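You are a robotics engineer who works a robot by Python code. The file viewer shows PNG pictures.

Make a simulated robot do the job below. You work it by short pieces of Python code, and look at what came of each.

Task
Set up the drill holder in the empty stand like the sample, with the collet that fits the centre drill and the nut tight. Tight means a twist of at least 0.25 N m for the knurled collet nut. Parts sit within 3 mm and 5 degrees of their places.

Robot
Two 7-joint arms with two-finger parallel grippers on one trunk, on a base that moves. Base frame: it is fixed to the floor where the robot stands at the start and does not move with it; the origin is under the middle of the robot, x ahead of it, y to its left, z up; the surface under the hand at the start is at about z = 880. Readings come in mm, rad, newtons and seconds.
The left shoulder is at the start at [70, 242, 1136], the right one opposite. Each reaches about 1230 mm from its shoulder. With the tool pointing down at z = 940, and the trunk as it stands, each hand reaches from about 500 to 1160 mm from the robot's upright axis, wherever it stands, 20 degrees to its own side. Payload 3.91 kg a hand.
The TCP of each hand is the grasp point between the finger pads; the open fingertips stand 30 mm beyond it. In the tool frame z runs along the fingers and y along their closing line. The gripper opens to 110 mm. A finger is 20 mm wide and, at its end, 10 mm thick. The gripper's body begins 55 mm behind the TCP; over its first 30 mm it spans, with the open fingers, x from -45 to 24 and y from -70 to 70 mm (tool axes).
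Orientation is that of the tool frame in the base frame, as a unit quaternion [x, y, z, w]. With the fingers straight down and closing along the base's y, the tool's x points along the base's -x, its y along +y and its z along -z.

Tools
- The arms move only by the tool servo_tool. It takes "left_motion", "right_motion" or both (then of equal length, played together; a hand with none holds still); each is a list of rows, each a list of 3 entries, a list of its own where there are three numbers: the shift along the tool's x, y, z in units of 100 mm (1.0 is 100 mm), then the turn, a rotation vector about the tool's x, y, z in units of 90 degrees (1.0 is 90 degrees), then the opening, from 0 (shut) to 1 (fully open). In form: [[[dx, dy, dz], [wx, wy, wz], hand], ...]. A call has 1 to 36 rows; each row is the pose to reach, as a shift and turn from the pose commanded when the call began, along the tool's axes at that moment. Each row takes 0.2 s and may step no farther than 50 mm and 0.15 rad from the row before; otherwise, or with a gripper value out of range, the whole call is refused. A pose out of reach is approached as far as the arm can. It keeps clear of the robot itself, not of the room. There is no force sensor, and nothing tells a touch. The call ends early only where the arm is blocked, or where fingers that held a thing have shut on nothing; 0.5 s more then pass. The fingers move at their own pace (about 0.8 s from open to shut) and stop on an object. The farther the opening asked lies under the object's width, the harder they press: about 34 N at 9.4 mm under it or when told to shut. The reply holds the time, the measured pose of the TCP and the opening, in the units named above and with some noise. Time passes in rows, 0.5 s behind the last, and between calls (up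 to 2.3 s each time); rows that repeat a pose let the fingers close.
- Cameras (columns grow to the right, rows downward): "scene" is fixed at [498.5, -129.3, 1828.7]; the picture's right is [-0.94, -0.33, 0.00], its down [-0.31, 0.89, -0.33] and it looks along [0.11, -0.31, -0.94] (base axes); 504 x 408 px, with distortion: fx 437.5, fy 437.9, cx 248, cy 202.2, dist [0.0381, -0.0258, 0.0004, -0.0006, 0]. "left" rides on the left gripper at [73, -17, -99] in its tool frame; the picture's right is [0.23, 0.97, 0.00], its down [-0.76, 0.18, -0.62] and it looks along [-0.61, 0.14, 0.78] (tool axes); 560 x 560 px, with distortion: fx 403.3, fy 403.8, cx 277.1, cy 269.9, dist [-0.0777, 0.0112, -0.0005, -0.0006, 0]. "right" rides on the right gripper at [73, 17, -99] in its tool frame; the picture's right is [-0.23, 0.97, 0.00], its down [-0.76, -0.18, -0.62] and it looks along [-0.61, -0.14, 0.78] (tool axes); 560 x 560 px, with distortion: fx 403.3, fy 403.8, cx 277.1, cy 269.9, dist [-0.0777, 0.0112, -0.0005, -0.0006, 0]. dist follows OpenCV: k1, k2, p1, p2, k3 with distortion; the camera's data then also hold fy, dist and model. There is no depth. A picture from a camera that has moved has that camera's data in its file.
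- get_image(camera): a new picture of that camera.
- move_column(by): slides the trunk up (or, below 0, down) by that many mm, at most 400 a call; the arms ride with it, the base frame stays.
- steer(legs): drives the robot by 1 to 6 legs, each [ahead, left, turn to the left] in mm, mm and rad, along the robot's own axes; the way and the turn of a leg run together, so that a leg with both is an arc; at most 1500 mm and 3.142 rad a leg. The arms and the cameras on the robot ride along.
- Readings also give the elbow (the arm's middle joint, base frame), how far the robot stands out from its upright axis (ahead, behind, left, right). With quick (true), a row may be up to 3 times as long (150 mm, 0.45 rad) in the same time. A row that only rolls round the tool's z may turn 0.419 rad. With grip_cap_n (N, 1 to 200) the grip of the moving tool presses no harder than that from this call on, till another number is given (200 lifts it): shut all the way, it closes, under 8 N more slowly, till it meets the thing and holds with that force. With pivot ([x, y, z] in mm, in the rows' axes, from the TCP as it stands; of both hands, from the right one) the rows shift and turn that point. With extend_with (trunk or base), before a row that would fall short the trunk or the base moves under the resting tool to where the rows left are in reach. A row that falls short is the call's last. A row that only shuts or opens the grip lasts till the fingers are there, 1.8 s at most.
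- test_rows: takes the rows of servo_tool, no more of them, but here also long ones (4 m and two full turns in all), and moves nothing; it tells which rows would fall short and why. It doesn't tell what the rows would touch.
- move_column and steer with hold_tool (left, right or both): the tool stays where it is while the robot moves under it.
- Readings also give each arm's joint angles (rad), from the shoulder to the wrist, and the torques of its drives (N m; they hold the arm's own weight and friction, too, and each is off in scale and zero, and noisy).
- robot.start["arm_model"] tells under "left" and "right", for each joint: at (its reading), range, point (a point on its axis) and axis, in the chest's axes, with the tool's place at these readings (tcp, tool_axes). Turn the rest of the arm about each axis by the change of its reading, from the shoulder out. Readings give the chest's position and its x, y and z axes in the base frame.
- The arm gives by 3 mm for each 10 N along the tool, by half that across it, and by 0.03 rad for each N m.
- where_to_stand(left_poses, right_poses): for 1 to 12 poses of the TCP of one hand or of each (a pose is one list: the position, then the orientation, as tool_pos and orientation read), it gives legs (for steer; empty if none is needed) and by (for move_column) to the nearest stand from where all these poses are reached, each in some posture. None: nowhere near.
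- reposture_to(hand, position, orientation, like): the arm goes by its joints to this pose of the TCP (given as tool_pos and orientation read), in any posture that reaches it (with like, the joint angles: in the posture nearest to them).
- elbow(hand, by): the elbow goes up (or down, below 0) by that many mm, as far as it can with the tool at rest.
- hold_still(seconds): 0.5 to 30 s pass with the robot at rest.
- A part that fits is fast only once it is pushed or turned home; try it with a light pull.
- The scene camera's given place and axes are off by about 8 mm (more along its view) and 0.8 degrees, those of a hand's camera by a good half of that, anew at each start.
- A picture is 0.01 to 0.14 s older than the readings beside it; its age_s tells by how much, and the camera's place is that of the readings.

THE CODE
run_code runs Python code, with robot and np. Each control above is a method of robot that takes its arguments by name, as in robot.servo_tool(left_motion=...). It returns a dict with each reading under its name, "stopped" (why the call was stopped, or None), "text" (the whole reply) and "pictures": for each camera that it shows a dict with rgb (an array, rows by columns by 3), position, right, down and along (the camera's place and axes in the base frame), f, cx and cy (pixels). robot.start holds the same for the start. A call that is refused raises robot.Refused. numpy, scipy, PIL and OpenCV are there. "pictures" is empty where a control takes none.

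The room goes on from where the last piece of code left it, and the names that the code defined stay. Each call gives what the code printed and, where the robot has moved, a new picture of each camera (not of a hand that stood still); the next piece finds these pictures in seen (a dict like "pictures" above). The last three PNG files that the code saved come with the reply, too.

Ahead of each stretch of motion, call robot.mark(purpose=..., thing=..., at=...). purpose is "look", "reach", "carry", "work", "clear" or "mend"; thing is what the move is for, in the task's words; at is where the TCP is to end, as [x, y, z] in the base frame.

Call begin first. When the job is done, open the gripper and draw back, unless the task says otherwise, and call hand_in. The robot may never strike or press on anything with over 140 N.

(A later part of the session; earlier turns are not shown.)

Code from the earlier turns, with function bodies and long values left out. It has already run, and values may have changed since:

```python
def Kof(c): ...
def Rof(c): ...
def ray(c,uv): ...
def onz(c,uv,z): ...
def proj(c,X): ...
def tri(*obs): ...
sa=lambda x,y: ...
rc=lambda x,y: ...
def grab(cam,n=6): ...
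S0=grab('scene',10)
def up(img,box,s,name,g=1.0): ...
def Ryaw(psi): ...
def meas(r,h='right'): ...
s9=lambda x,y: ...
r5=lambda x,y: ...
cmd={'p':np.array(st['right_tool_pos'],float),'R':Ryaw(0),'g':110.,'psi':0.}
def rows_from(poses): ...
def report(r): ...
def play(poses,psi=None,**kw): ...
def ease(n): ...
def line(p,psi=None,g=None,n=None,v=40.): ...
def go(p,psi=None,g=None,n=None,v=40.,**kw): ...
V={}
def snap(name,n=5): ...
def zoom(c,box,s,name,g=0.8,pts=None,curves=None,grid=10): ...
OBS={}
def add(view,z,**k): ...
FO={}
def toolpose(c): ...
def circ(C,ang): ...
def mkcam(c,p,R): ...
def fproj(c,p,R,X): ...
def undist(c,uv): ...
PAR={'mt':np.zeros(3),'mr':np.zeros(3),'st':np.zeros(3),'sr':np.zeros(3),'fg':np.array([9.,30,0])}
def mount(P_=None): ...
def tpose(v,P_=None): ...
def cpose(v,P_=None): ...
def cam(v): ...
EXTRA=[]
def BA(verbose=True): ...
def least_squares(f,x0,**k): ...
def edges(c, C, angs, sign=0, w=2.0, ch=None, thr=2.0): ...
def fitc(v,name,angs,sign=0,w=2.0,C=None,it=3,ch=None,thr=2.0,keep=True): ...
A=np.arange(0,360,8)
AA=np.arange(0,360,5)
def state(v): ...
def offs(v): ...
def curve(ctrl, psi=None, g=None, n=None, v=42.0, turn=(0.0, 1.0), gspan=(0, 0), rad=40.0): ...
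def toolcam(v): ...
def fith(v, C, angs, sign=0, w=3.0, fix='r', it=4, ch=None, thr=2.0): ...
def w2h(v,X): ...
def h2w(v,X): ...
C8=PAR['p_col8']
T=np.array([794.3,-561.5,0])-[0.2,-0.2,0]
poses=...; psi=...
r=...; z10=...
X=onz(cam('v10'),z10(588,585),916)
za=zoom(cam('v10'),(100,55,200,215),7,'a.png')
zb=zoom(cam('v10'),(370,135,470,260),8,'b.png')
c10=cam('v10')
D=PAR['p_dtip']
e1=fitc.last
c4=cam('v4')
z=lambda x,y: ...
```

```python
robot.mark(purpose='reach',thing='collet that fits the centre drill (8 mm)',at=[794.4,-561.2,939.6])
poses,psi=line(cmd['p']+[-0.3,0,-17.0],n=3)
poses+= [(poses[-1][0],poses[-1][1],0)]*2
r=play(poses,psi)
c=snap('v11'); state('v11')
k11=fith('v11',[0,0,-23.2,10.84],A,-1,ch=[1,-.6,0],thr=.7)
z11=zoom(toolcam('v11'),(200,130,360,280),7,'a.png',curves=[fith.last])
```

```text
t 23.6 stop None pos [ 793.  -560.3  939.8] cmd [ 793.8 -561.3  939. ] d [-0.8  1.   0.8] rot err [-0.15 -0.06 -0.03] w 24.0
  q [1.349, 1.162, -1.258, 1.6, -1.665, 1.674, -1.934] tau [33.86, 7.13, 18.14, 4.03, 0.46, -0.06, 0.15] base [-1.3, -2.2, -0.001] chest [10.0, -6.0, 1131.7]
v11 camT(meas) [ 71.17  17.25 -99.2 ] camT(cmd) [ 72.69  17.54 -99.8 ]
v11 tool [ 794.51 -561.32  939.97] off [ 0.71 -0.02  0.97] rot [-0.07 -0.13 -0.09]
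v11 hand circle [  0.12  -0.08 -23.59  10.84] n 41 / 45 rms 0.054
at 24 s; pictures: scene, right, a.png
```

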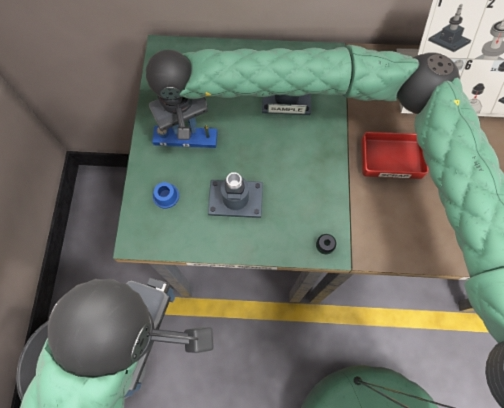

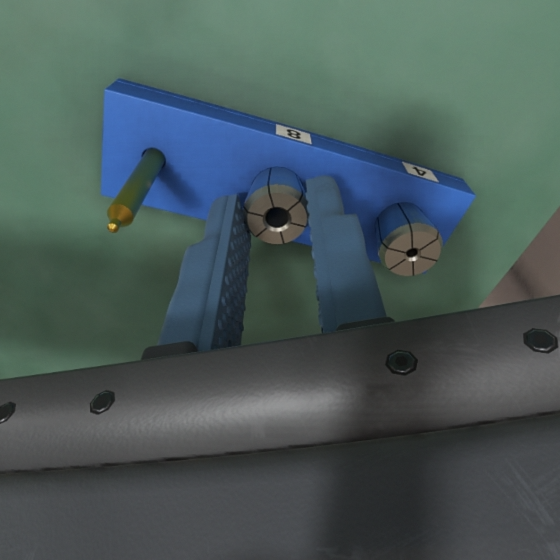

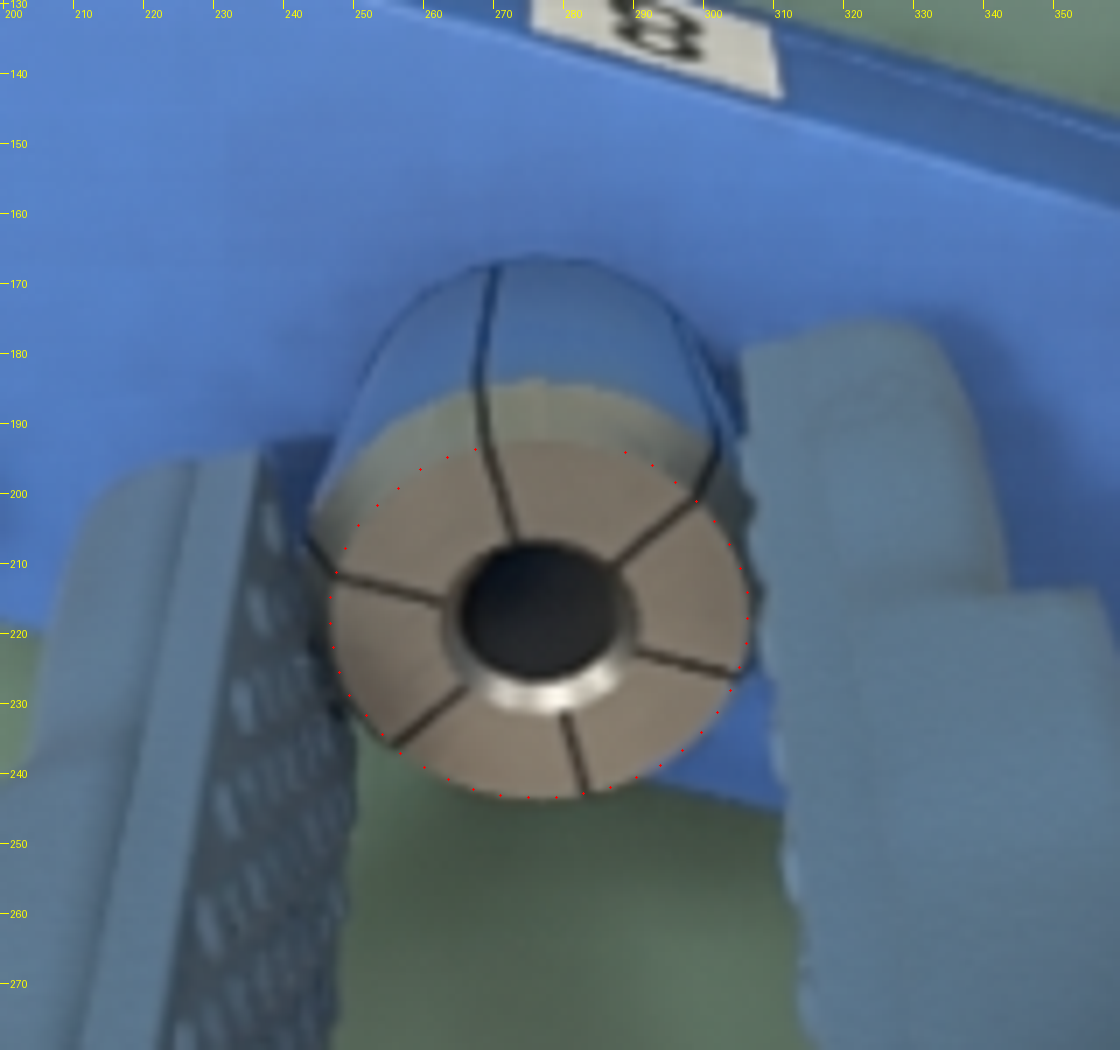

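```python
robot.mark(purpose='carry',thing='collet that fits the centre drill (8 mm)',at=[633.6,-450.7,1028])
T=np.array([633.6,-450.75,0])-[0.4,0,0]
poses,psi=curve([[*cmd['p'][:2],1035],T+[0,0,1086],T+[0,0,1060]],rad=[60,18],v=26)
print(len(poses))
r=play(poses,psi)
c=snap('v12'); state('v12')
k12=fith('v12',k11,A,-1,ch=[1,-.6,0],thr=.7)
z12=zoom(cam('v12'),(200,110,360,260),7,'a.png',curves=[fith.last,proj(cam('v12'),circ([633.6,-450.75,995.5,12.77],AA)),proj(cam('v12'),circ([633.6,-450.75,995.5,15],AA))])
```

```text
14
t 26.7 stop None pos [ 632.6 -451.1 1060.5] cmd [ 633.2  -450.75 1060.  ] d [-0.6  -0.35  0.5 ] rot err [ 0.    0.   -0.03] w 24.0
  q [1.452, 1.297, -1.18, 2.058, -1.477, 1.826, -1.588] tau [26.66, 5.2, 17.74, 0.52, 0.0, -0.16, 0.14] base [-1.3, -2.2, -0.001] chest [10.0, -4.1, 1132.9]
v12 camT(meas) [ 72.2   17.43 -97.5 ] camT(cmd) [ 72.37  16.79 -98.  ]
v12 tool [ 633.34 -451.38 1058.96] off [ 0.14 -0.63 -1.04] rot [ 0.05 -0.03 -0.19]
v12 hand circle [ -0.05  -0.07 -23.39  10.84] n 42 / 45 rms 0.086
at 27 s; pictures: scene, right, a.png
```

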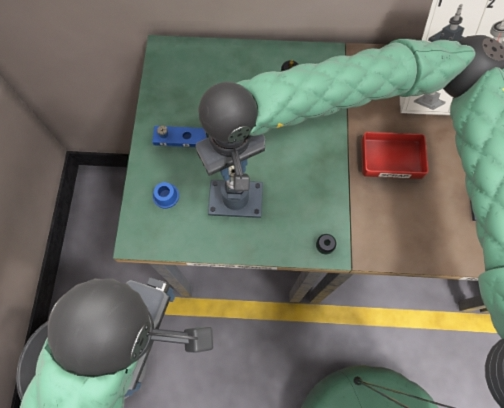

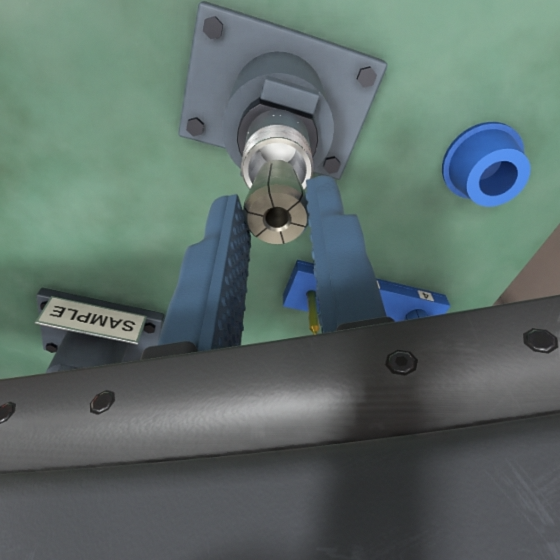

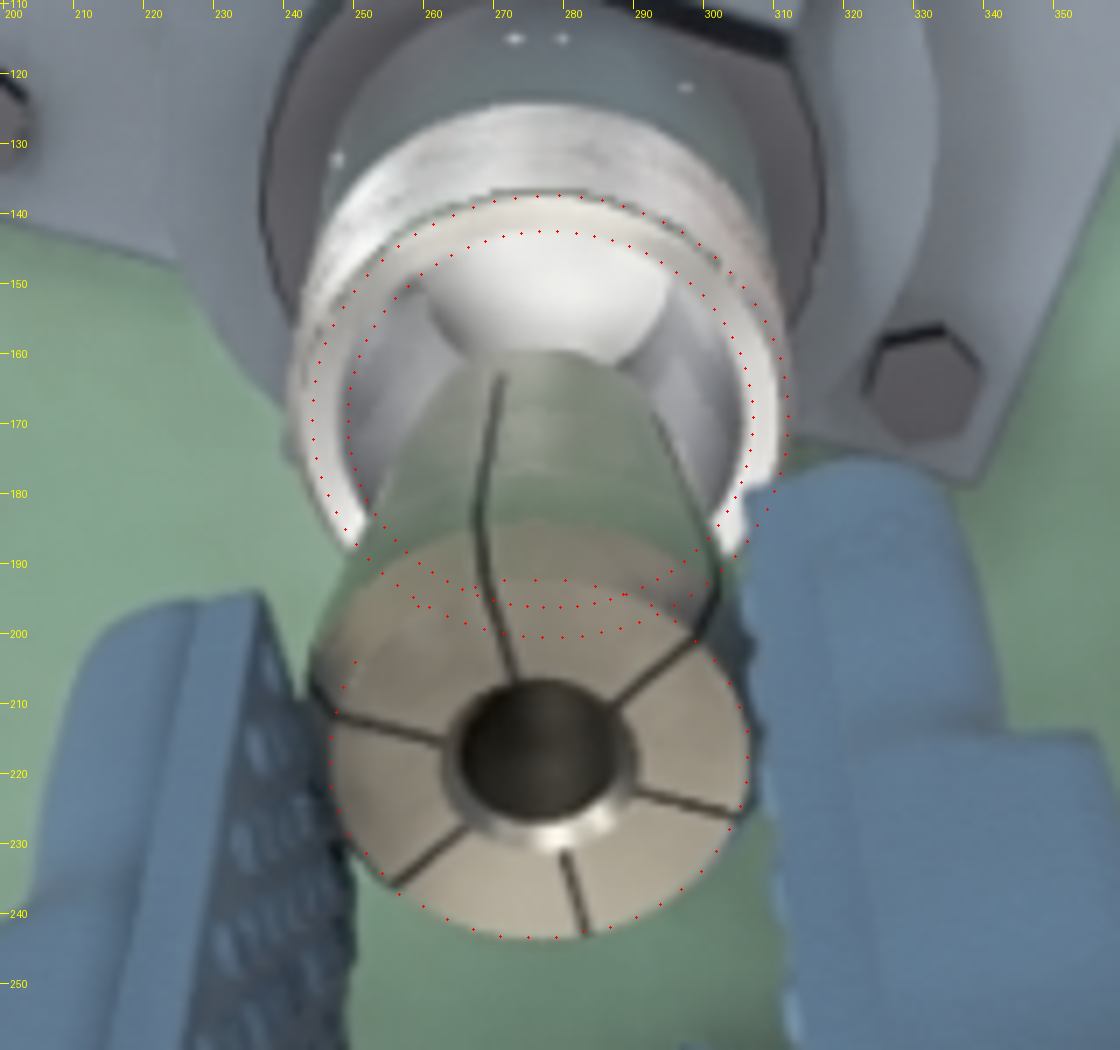

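```python
add('v12',z12,boltC=(922,390),plC=(975,488))
za=zoom(cam('v12'),(170,0,400,145),5.5,'a.png')
fitc('v12','H_in',list(range(20,105,5))+list(range(195,260,5)),1,C=[633.3,-451.1,995.5,12.77])
fitc('v12','cuptop',A,0,C=PAR['c_cuptop'],w=2,thr=1,ch=[0,0,1])
tc=toolcam('v12')
for z in (-50,-53,-55,-57,-59): print(z,onz(tc,(276.3,159.3),z))
H12=fith('v12',[0,0,-63.5,12.77],list(range(65,150,5))+list(range(240,305,5)),1)
```

```text
v12 H_in [ 633.07 -451.06  995.5    12.85] n 19 / 30 rms 0.033
v12 cuptop [ 786.71 -407.52  908.3    22.  ] n 45 / 45 rms 0.075
-50 [-11.24   2.3  -50.  ]
-53 [ -9.99   1.99 -53.  ]
-55 [ -9.15   1.79 -55.  ]
-57 [ -8.31   1.59 -57.  ]
-59 [ -7.48   1.38 -59.  ]
v12 hand circle [ -0.74   0.06 -62.55  12.77] n 19 / 30 rms 0.04
at 27 s; pictures: a.png
```

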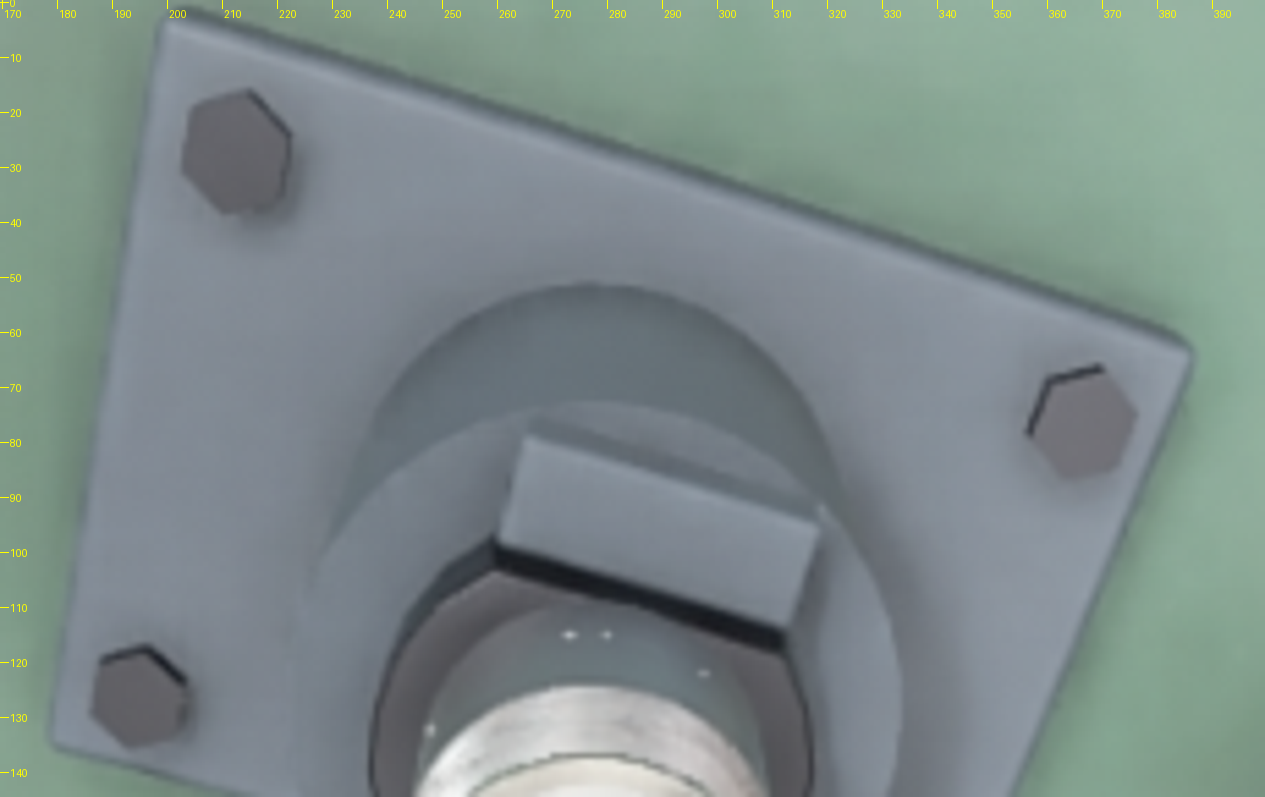

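```python
add('v12',za,plB=(161,13),plD=(1197,352),plA=(49,747),boltB=(235,153),boltD=(1083,425),boltA=(138,700),Bom=(526,433),Bop=(823,523),Bip=(786,632),Bim=(497,538))
fitc('v12','stop',list(range(20,70,4))+list(range(105,170,4)),-1,C=np.array(PAR['c_stop']),thr=1,w=2)
EXTRA.append(lambda Q:np.r_[(Q['c_H_in'][:2]-Q['c_stop'][:2])/0.3,(Q['c_H_in'][3]-Q['c_h_in0'][3])/0.02])
BA(False); Hh=w2h('v12',PAR['c_H_in']); print(PAR['c_H_in'],Hh,tpose('v12')[0])
d=PAR['c_H_in'][:3]-h2w('v12',[0,-.07,-31.0]); print(d)
assert np.abs(d[:2]).max()<1.5 and -35<d[2]<-30
p0=cmd['p'].copy()
r=play([(p0+[d[0],d[1],d[2]*s],cmd['R'],0) for s in (.12,.4,.68,.87,.96,1)])
c=snap('v13'); state('v13')
k13=fith('v13',k12,A,-1,ch=[1,-.6,0],thr=.7)
z13=zoom(cam('v13'),(200,110,360,260),7,'a.png',curves=[fith.last,proj(cam('v13'),circ([633.6,-450.75,995.8,15],AA))])
```

```text
v12 stop [ 632.87 -450.52  948.31   29.88] n 30 / 30 rms 0.069
cost 100.35462640681074 big {('v1', 'Bip'): [-0.7, 0.7], ('v12', 'Bip'): [0.5, -0.9], ('v1', 1, -1): [0.6, -1.5], ('v0', -1, -1): [-0.2, 1.0], ('v2', -1, -1): [-0.2, 1.0], ('v10', -1, -1): [-0.1, 1.1]}
[ 633.49 -450.73  996.74   12.78] [ -0.8    0.07 -62.67] [ 634.   -451.38 1059.41]
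[ -0.46   0.69 -31.67]
t 28.2 stop None pos [ 632.7 -450.4 1030.1] cmd [ 632.74 -450.06 1028.33] d [-0.04 -0.34  1.77] rot err [ 0.06 -0.15 -0.03] w 24.0
  q [1.407, 1.309, -1.194, 2.073, -1.511, 1.778, -1.592] tau [26.04, 6.4, 17.57, 0.94, -0.05, -0.22, 0.11] base [-1.3, -2.2, -0.001] chest [9.6, -3.9, 1133.0]
v13 camT(meas) [ 73.02  16.63 -98.44] camT(cmd) [  72.91   16.14 -100.17]
v13 tool [ 632.23 -450.76 1029.53] off [-0.51 -0.7   1.2 ] rot [ 0.05 -0.12 -0.16]
v13 hand circle [  0.07  -0.06 -23.53  10.84] n 36 / 45 rms 0.086
at 28 s; pictures: scene, right, a.png
```

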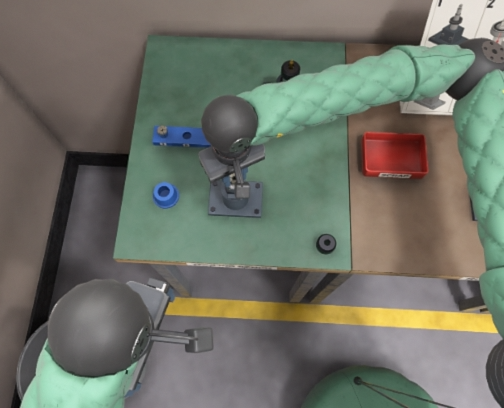

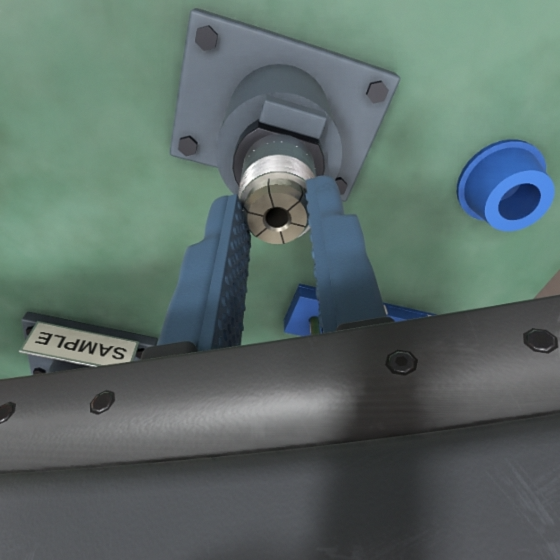

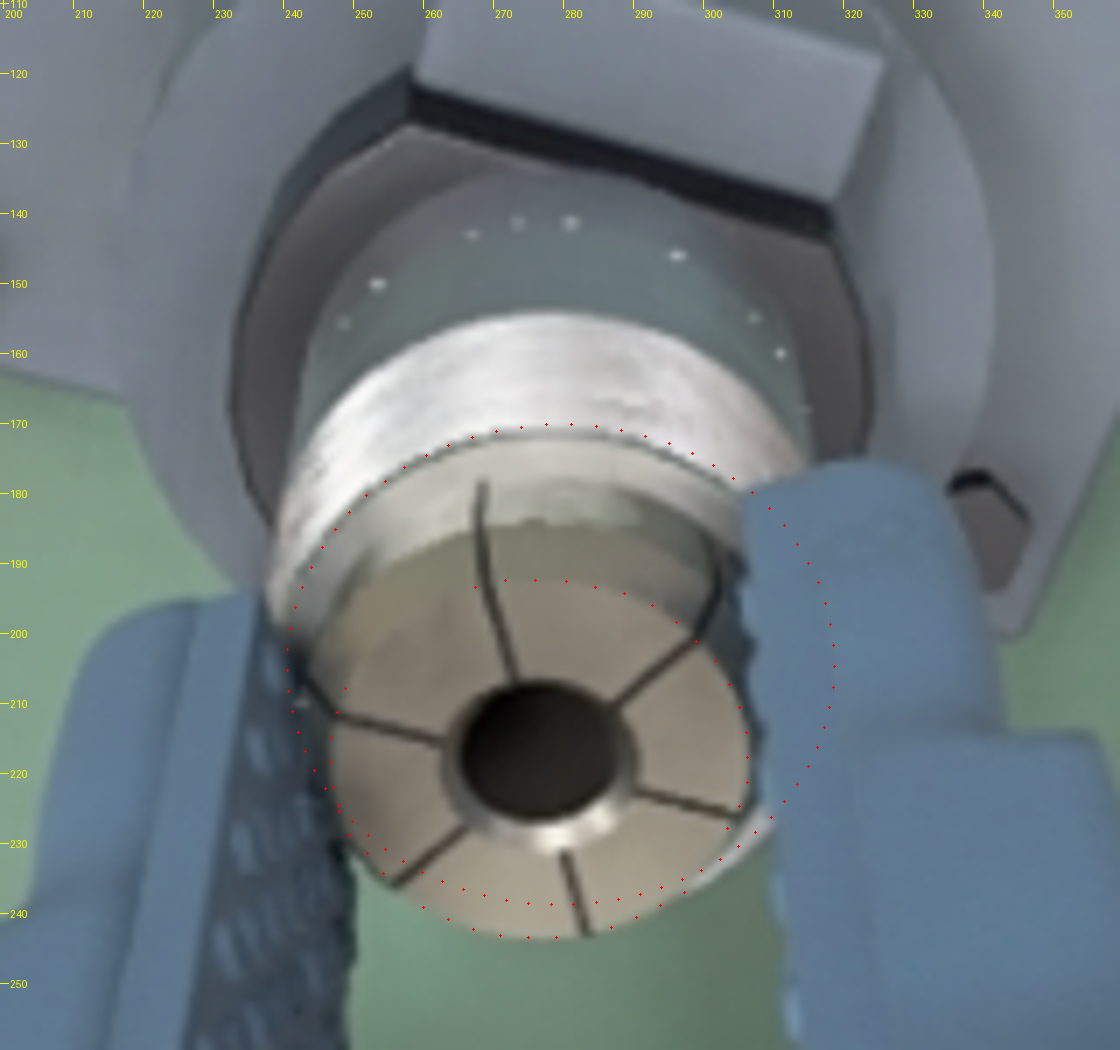

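```python
robot.mark(purpose='clear',thing='collet that fits the centre drill (8 mm)',at=[633.5,-450.7,1050])
r=play([(cmd['p'],cmd['R'],36)])
c=snap('v14'); state('v14'); k14=fith('v14',k13,A,-1,ch=[1,-.6,0],thr=.7)
zoom(cam('v14'),(200,110,360,260),6,'b.png',curves=[fith.last])
D=PAR['p_dtip']
robot.mark(purpose='reach',thing='centre drill',at=[746.3,-574.9,950])
T=np.array([D[0],D[1],0])-[0.4,0,0.8]
if r['right_gripper_width']>32:
    poses,psi=curve([[*cmd['p'][:2],1066],T+[0,0,1030],T+[0,0,980]],psi=-50,g=36,turn=(0.2,0.9),rad=[22,40],v=42)
    r=play(poses,psi)
    c=snap('v15'); state('v15')
    z15=zoom(cam('v15'),(200,70,420,230),5.5,'a.png',curves=[proj(cam('v15'),circ([D[0],D[1],z,r_],np.arange(0,360,15))) for z,r_ in [(934,4),(894,4)]])
```

```text
t 29.0 stop None pos [ 631.6 -449.6 1028.6] cmd [ 632.74 -450.06 1028.33] d [-1.14  0.46  0.27] rot err [ 0.11 -0.04 -0.03] w 36.0
  q [1.407, 1.307, -1.194, 2.072, -1.51, 1.778, -1.592] tau [25.55, 6.55, 17.02, 0.59, -0.02, -0.19, 0.14] base [-1.3, -2.2, -0.001] chest [9.6, -3.8, 1133.0]
v14 camT(meas) [ 70.72  17.9  -98.41] camT(cmd) [ 71.78  17.27 -98.77]
v14 tool [ 633.77 -450.71 1028.07] off [ 1.03 -0.65 -0.26] rot [ 0.07 -0.07 -0.14]
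v14 hand circle [  0.68  -0.44 -25.32  10.84] n 32 / 45 rms 0.083
t 31.0 stop None pos [ 745.4 -575.3  979.6] cmd [ 745.83 -574.91  979.2 ] d [-0.43 -0.39  0.4 ] rot err [-0.15 -0.06  0.1 ] w 36.0
  q [1.363, 1.25, -1.225, 1.702, -1.627, 1.721, -1.836] tau [29.62, 8.35, 18.35, 2.68, -0.11, -0.22, 0.11] base [-1.3, -2.2, -0.001] chest [10.1, -4.2, 1133.2]
v15 camT(meas) [ 72.44  16.02 -99.11] camT(cmd) [ 72.72  15.41 -99.3 ]
v15 tool [ 744.86 -576.49  979.75] off [-0.97 -1.58  0.55] rot [-0.25  0.07  0.15]
at 31 s; pictures: scene, right, b.png, a.png
```

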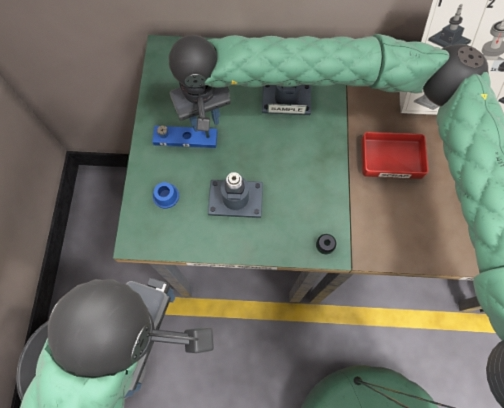

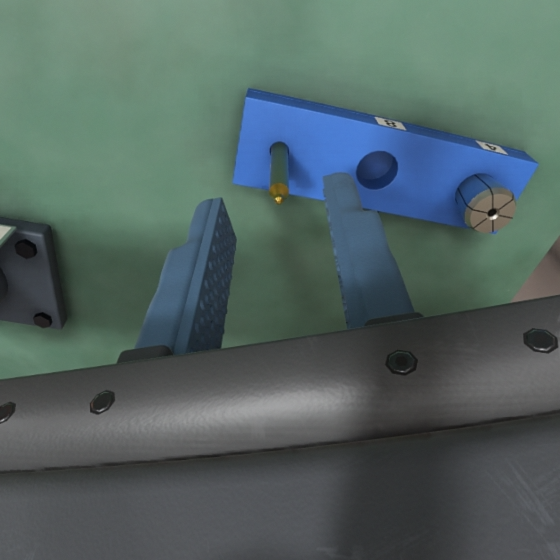

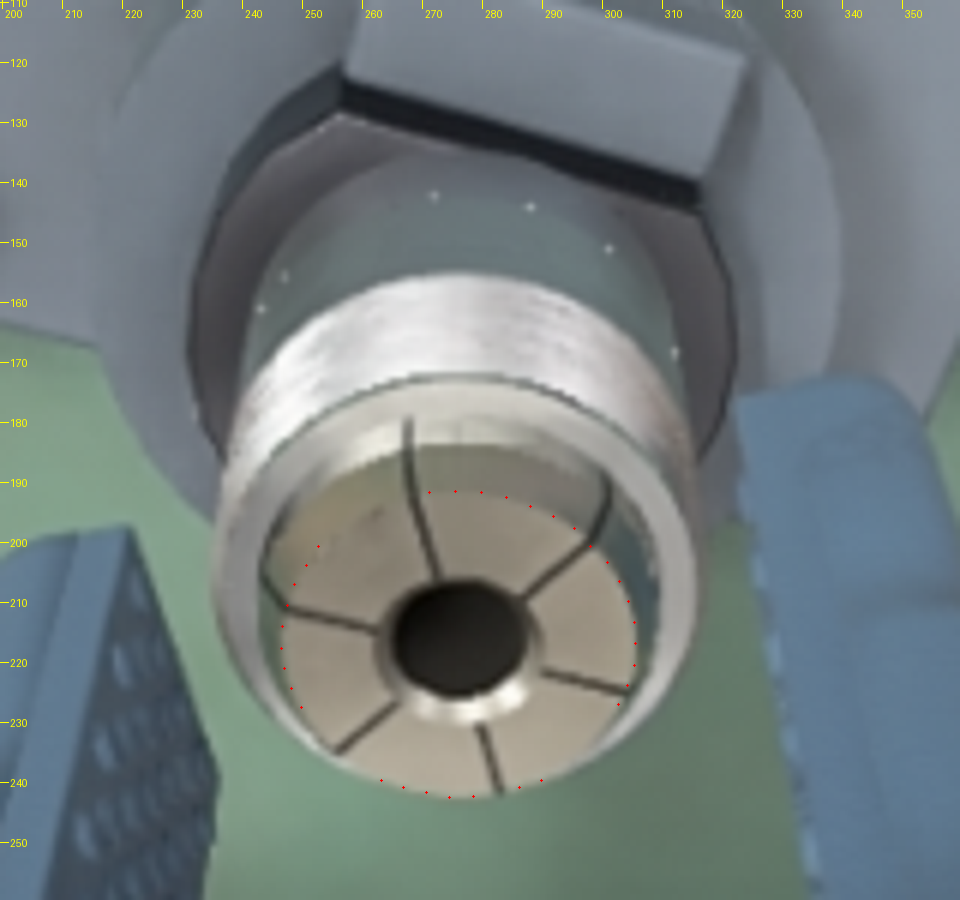

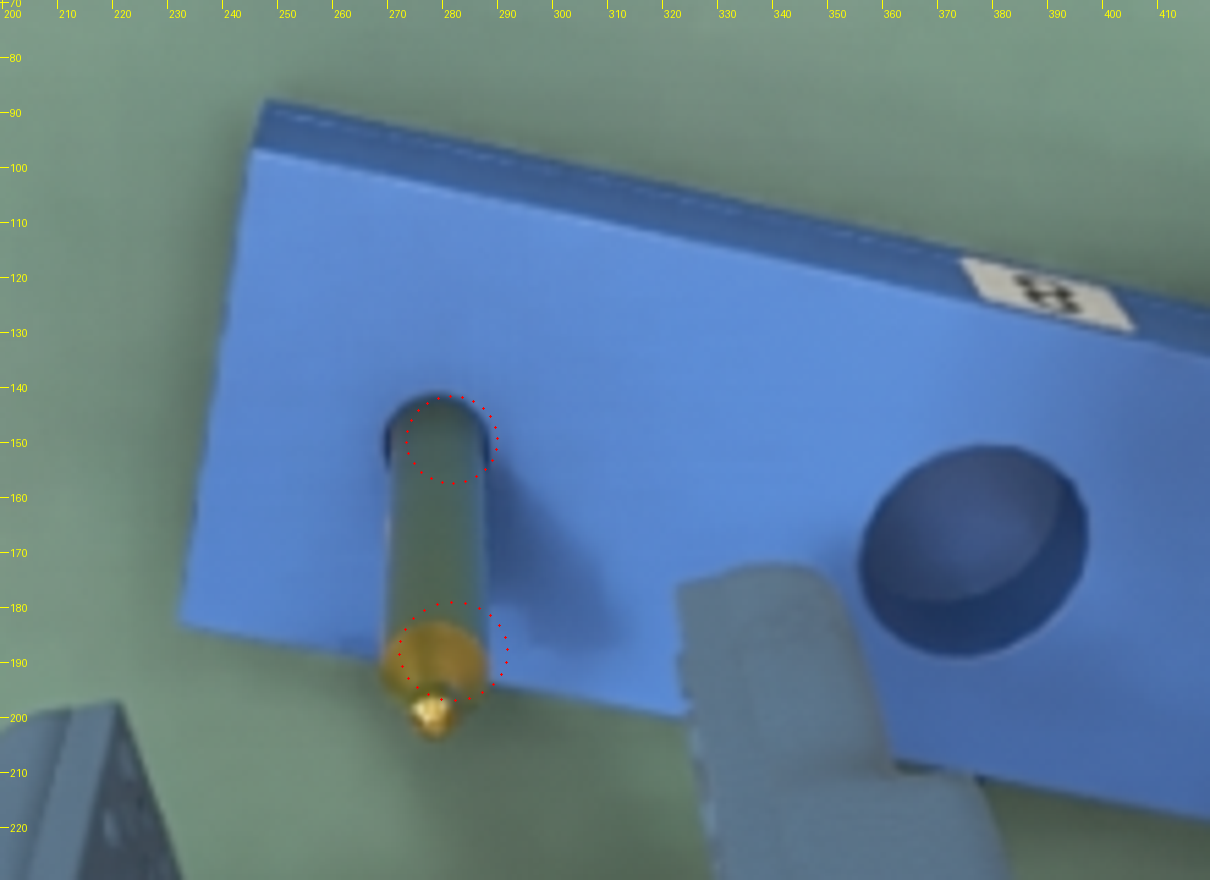

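```python
add('v15',z15,rk2=(252,147),rk2b=(266,99),rk1=(178,625),lab8=(1048,294))
OBS[('v15','dtip')]=z15(434,728)
za=zoom(cam('v15'),(440,130,550,240),8,'a.png'); zb=zoom(cam('v15'),(0,205,90,340),7,'b.png',g=.5); zc=zoom(S0,(255,50,325,120),13,'c.png',g=.55)
```

```text
at 31 s; pictures: a.png, b.png, c.png
```

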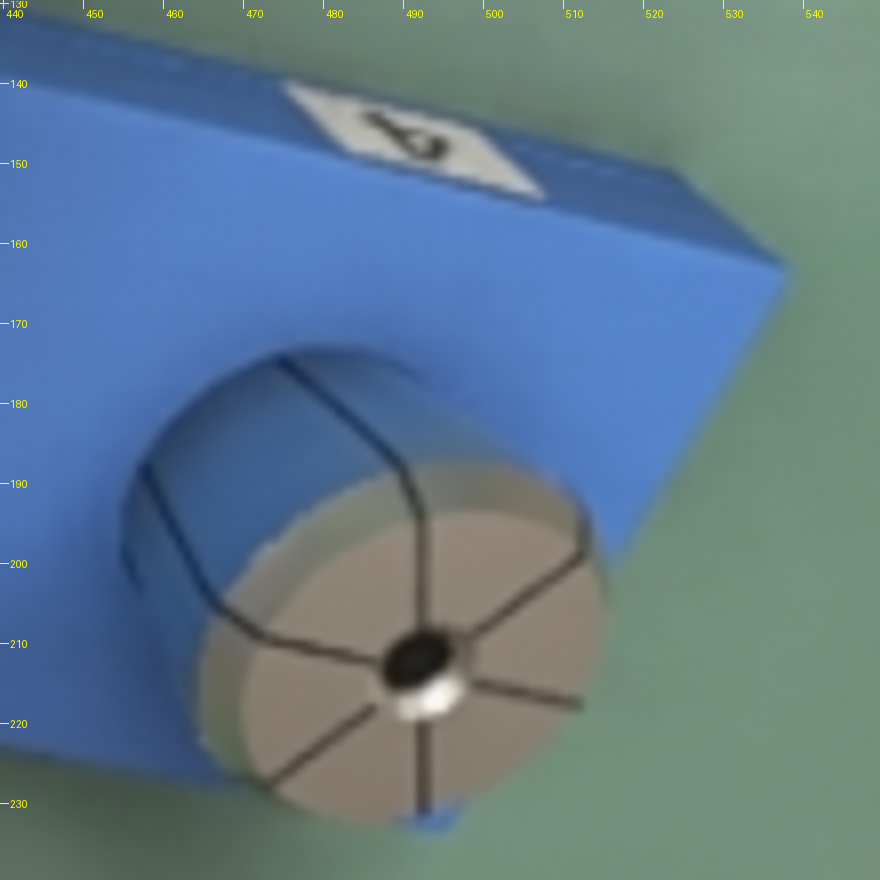

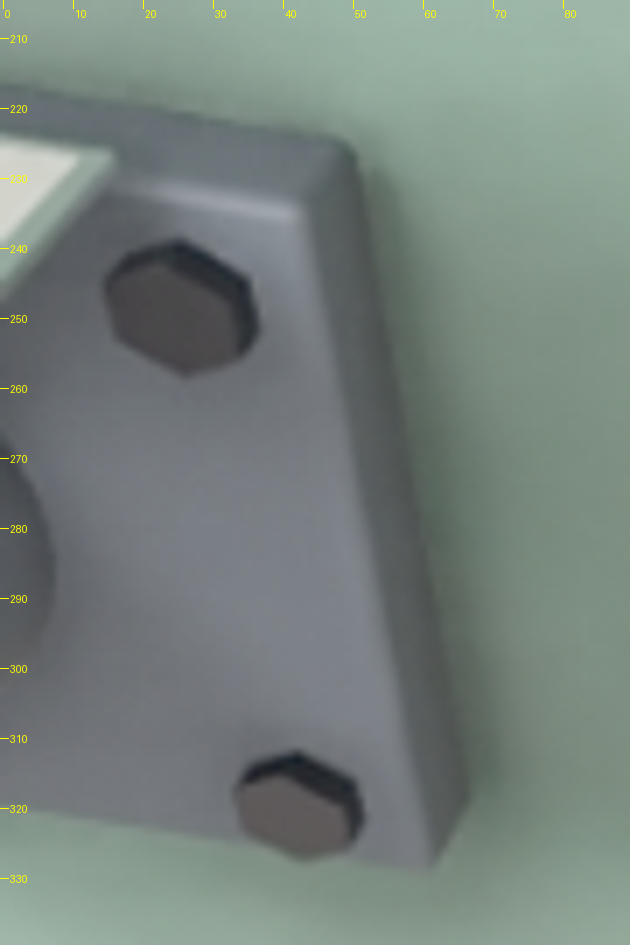

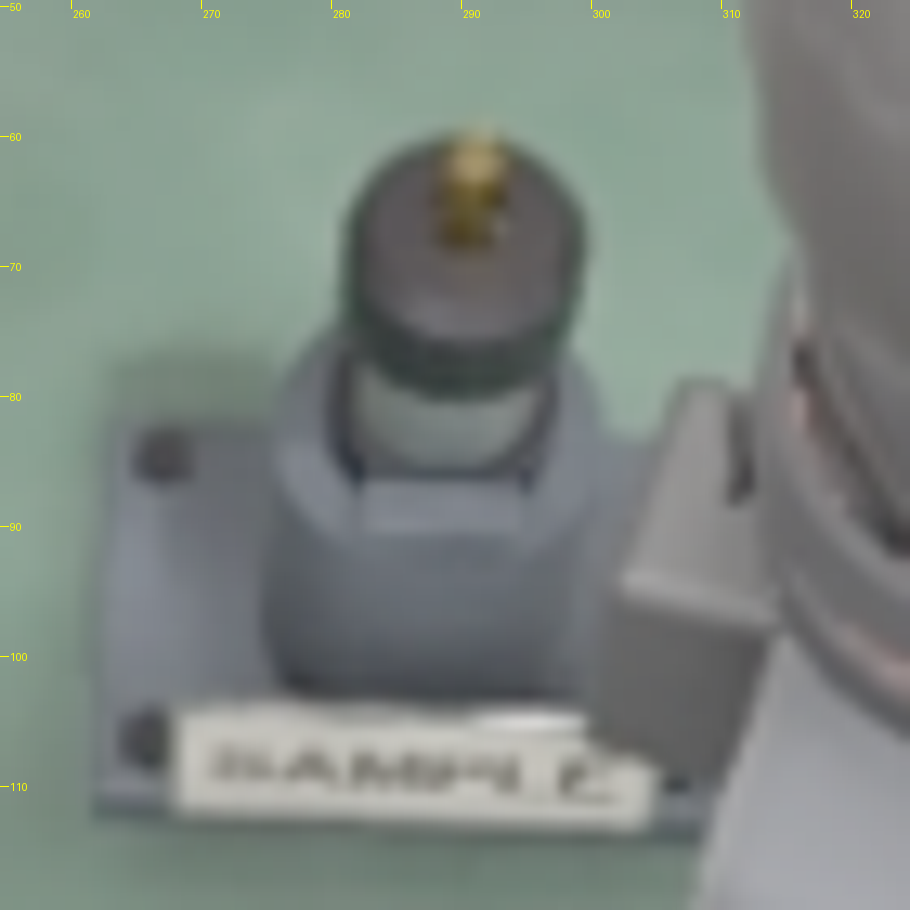

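```python
add('v15',za,lab4=(414,140),rk3=(796,270),col4=(422,671)); add('v15',zb,sbD=(172,315),sbC=(291,819)); add('s0',zc,sbC=(162,455),sbD=(150,737))
OBS[('v0','sbA')]=rc(137,265); OBS[('v0','sbB')]=rc(241,200)
BA(1)
D=PAR['p_dtip']; print('drill tip',D,w2h('v15',D),tpose('v15')[0])
cs=cam('s0');c0=cam('v0')
sb=[PAR['p_sbC'],PAR['p_sbD']]; print(sb,PAR['p_boltC'],PAR['p_boltD'])
SA=PAR['c_stop'][:2]+((sb[0]+sb[1])-(PAR['p_boltC']+PAR['p_boltD']))[:2]/2; print('sample axis',SA)
def axisz(c,uv,xy):
    o,d=ray(c,uv); t=((np.array(xy)-o[:2])@d[:2])/(d[:2]@d[:2]); return o+t*d
print('tip',axisz(cs,zc(478,125),SA),'shoulder',axisz(cs,zc(474,165),SA),'nut top c',axisz(cs,zc(466,228),SA))
L=[(1009,18),(1005,21),(985,21),(948.3,30),(1022,4),(1031,1)]
zoom(cs,(270,50,310,100),20,'a.png',g=.55,curves=[proj(cs,circ([*SA,z,r_],AA)) for z,r_ in L])
zoom(c0,(35,205,125,305),10,'b.png',g=.55,curves=[proj(c0,circ([*SA,z,r_],AA)) for z,r_ in L])
N=onz(cs,sa(868,888),903); print('nut',N)
zoom(cs,(308,225,344,263),24,'c.png',g=.5,curves=[proj(cs,circ([*N[:2],z,r_],AA)) for z,r_ in [(903,18),(903,7),(899,21),(879,21)]])
```

```text
mt [ 1.94  0.83 -3.37] +- [0.39 0.23 1.05]
mr [ 0.25 -0.15 -0.18] +- [0.07 0.08 0.09]
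st [-3.45 -4.94 -5.04] +- [3.17 2.88 3.23]
sr [-0.39 -0.17 -0.79] +- [0.19 0.2  0.13]
fg [ 9.73 30.32  0.79] +- [0.14 0.93 0.16]
c_H_in [ 633.36 -450.76  996.86   12.78] +- [0.35 0.42 1.32 0.06]
c_c8ring [ 794.17 -561.41  913.34   12.49] +- [0.47 0.51 1.22 0.09]
c_c8top [ 794.18 -561.43  916.38   10.86] +- [0.47 0.51 1.23 0.06]
c_cupbase [ 787.31 -407.45  882.95   26.  ] +- [0.52 0.4  1.37 0.12]
c_cuptop [ 787.46 -407.51  908.42   22.04] +- [0.5  0.38 1.26 0.1 ]
c_h_in0 [ 787.34 -407.49  980.84   12.78] +- [0.58 0.37 1.28 0.06]
c_h_out0 [ 787.34 -407.52  980.85   14.98] +- [0.58 0.37 1.28 0.11]
c_hole [ 633.41 -450.76  947.21   12.77] +- [0.32 0.35 1.17 0.05]
c_stop [ 633.4  -450.75  948.32   29.99] +- [0.32 0.35 1.16 0.08]
cost 106.15867224271643 big {('v1', 'Bip'): [-0.7, 0.7], ('v12', 'Bip'): [0.5, -0.9], ('v1', 1, -1): [0.6, -1.6], ('v0', -1, -1): [-0.1, 1.1], ('v2', -1, -1): [-0.2, 1.0], ('v10', -1, -1): [-0.1, 1.1]}
drill tip [ 746.08 -575.24  943.25] [ -0.07   0.67 -36.14] [ 745.6  -575.55  979.39]
[array([ 655.78, -756.03,  894.88]), array([ 638.88, -696.72,  894.11])] [ 688.94 -467.33  893.57] [ 672.32 -407.57  893.58]
sample axis [ 600.1  -739.68]
tip [ 601.25 -739.48 1035.06] shoulder [ 600.96 -739.53 1024.75] nut top c [ 600.78 -739.56 1008.02]
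nut [ 410.4  -412.98  903.  ]
at 31 s; pictures: a.png, b.png, c.png
```

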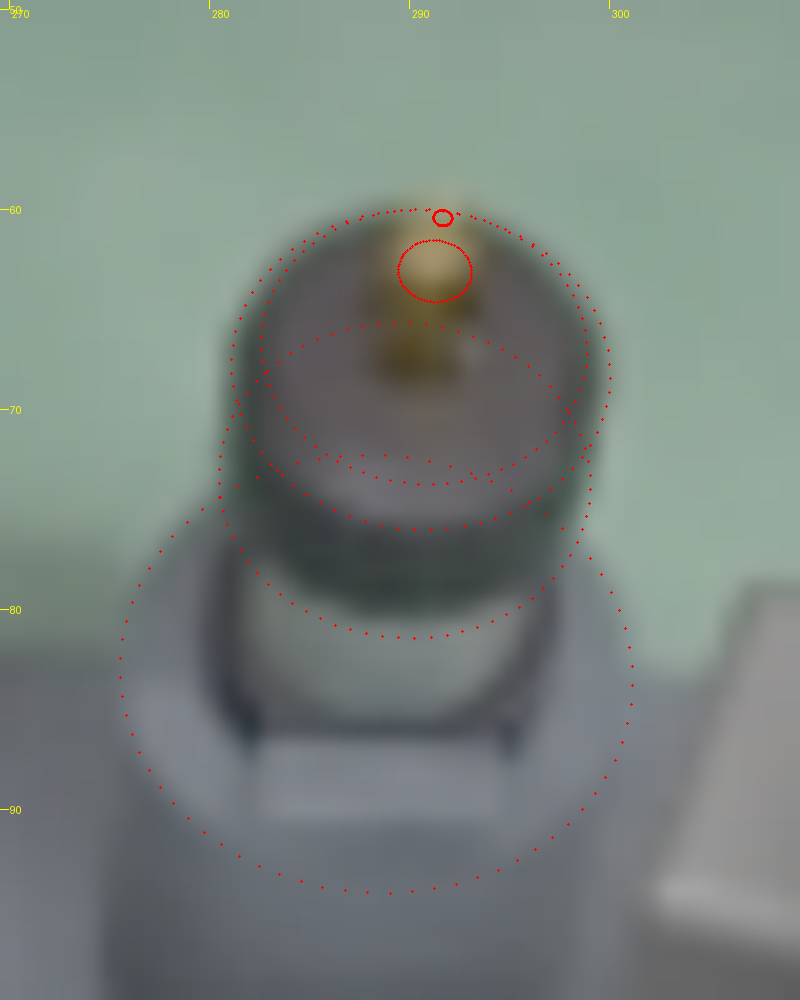

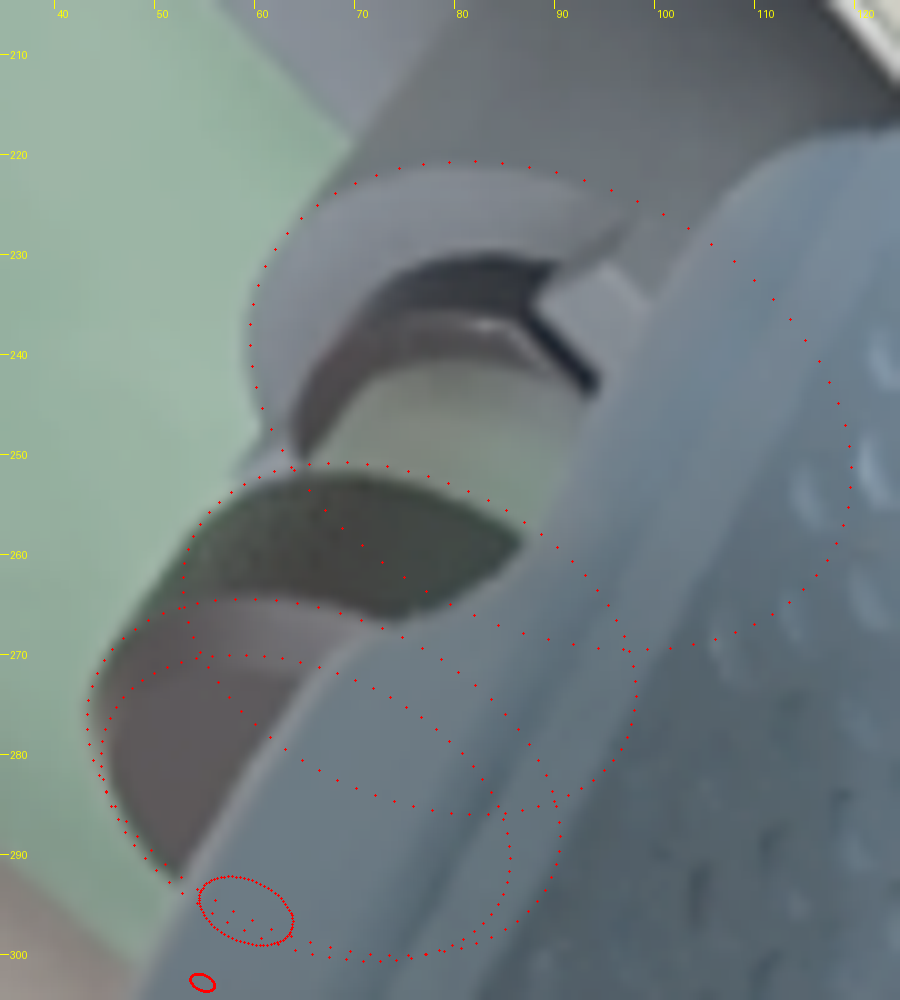

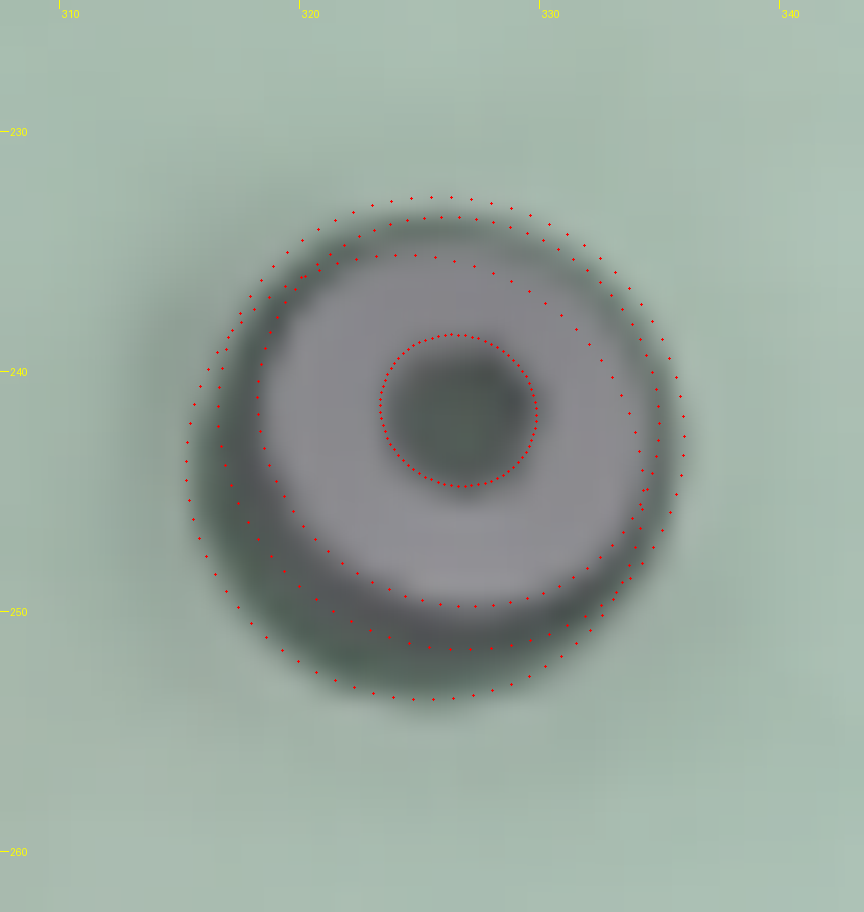

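```python
robot.mark(purpose='reach',thing='centre drill',at=[746.1,-575.2,949.3])
poses,psi=line(cmd['p']+[0.48,0.31,-30.3],n=4,g=26)
poses+= [(poses[-1][0],poses[-1][1],0)]*2
r=play(poses,psi)
c=snap('v16'); state('v16')
tc=toolcam('v16')
z16=zoom(tc,(225,130,335,280),7,'a.png',curves=[proj(tc,circ([0,0,z,r_],np.arange(0,360,15))) for z,r_ in [(-15.3,4),(-55.3,4),(-6,.2)]])
```

```text
t 33.2 stop None pos [ 746.7 -574.5  949.2] cmd [ 746.31 -574.6   948.9 ] d [0.39 0.1  0.3 ] rot err [-0.01  0.26  0.1 ] w 6.2
  q [1.325, 1.25, -1.236, 1.702, -1.641, 1.679, -1.838] tau [30.3, 9.27, 18.54, 2.78, -0.01, -0.17, 0.12] base [-1.3, -2.2, -0.001] chest [10.2, -4.2, 1133.1]
v16 camT(meas) [ 72.6   17.15 -98.66] camT(cmd) [ 72.19  17.74 -99.1 ]
v16 tool [ 747.34 -574.95  949.11] off [ 1.02 -0.35  0.21] rot [-0.17  0.15  0.17]
at 33 s; pictures: scene, right, a.png
```

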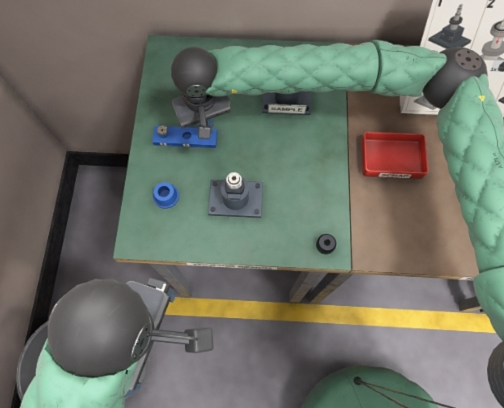

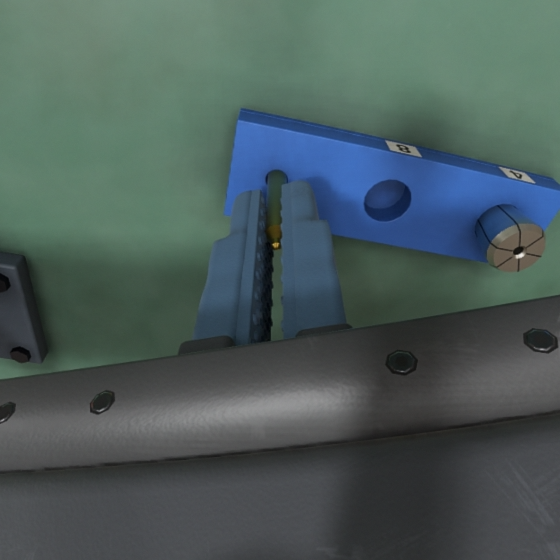

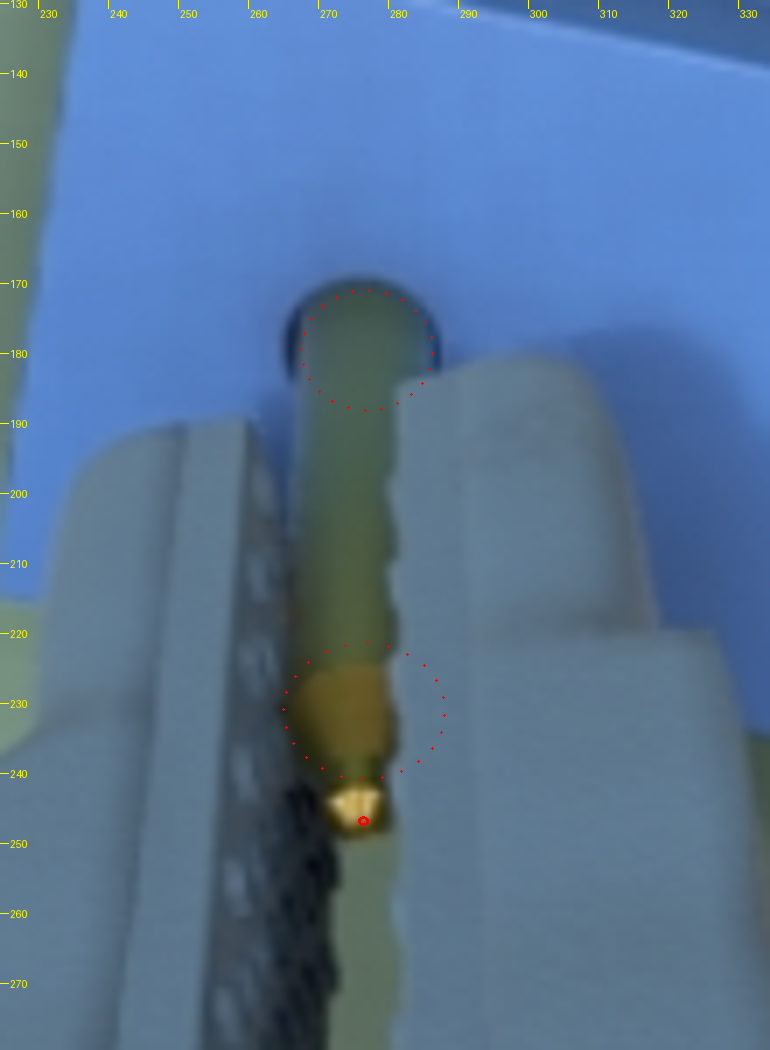

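```python
robot.mark(purpose='carry',thing='centre drill',at=[633.4,-450.7,1038])
T=np.array([633.4,-450.75,0])-[0.6,-0.5,0]
poses,psi=curve([[*cmd['p'][:2],1058],T+[0,0,1102],T+[0,0,1077]],rad=[60,18],v=26)
r=play(poses,psi)
c=snap('v17',8); state('v17'); tc=toolcam('v17')
z17=zoom(tc,(230,115,330,260),8,'a.png',curves=[proj(tc,circ([0,0,z,r_],np.arange(0,360,15))) for z,r_ in [(-14.3,4),(-66,4),(-6,.2)]])
za=zoom(cam('v17'),(170,0,400,190),5.5,'b.png')
```

```text
t 36.2 stop None pos [ 632.7 -449.8 1077.1] cmd [ 632.8  -450.25 1077.  ] d [-0.1   0.45  0.1 ] rot err [-0.01  0.26  0.1 ] w 6.7
  q [1.466, 1.286, -1.164, 2.051, -1.459, 1.855, -1.497] tau [26.18, 4.61, 17.01, 0.37, -0.1, -0.21, 0.15] base [-1.3, -2.2, -0.001] chest [10.3, -4.4, 1135.0]
v17 camT(meas) [ 72.59  17.01 -99.06] camT(cmd) [ 72.76  17.45 -99.3 ]
v17 tool [ 632.95 -450.38 1077.33] off [ 0.15 -0.13  0.33] rot [-0.15  0.25  0.07]
at 36 s; pictures: scene, right, a.png, b.png
```

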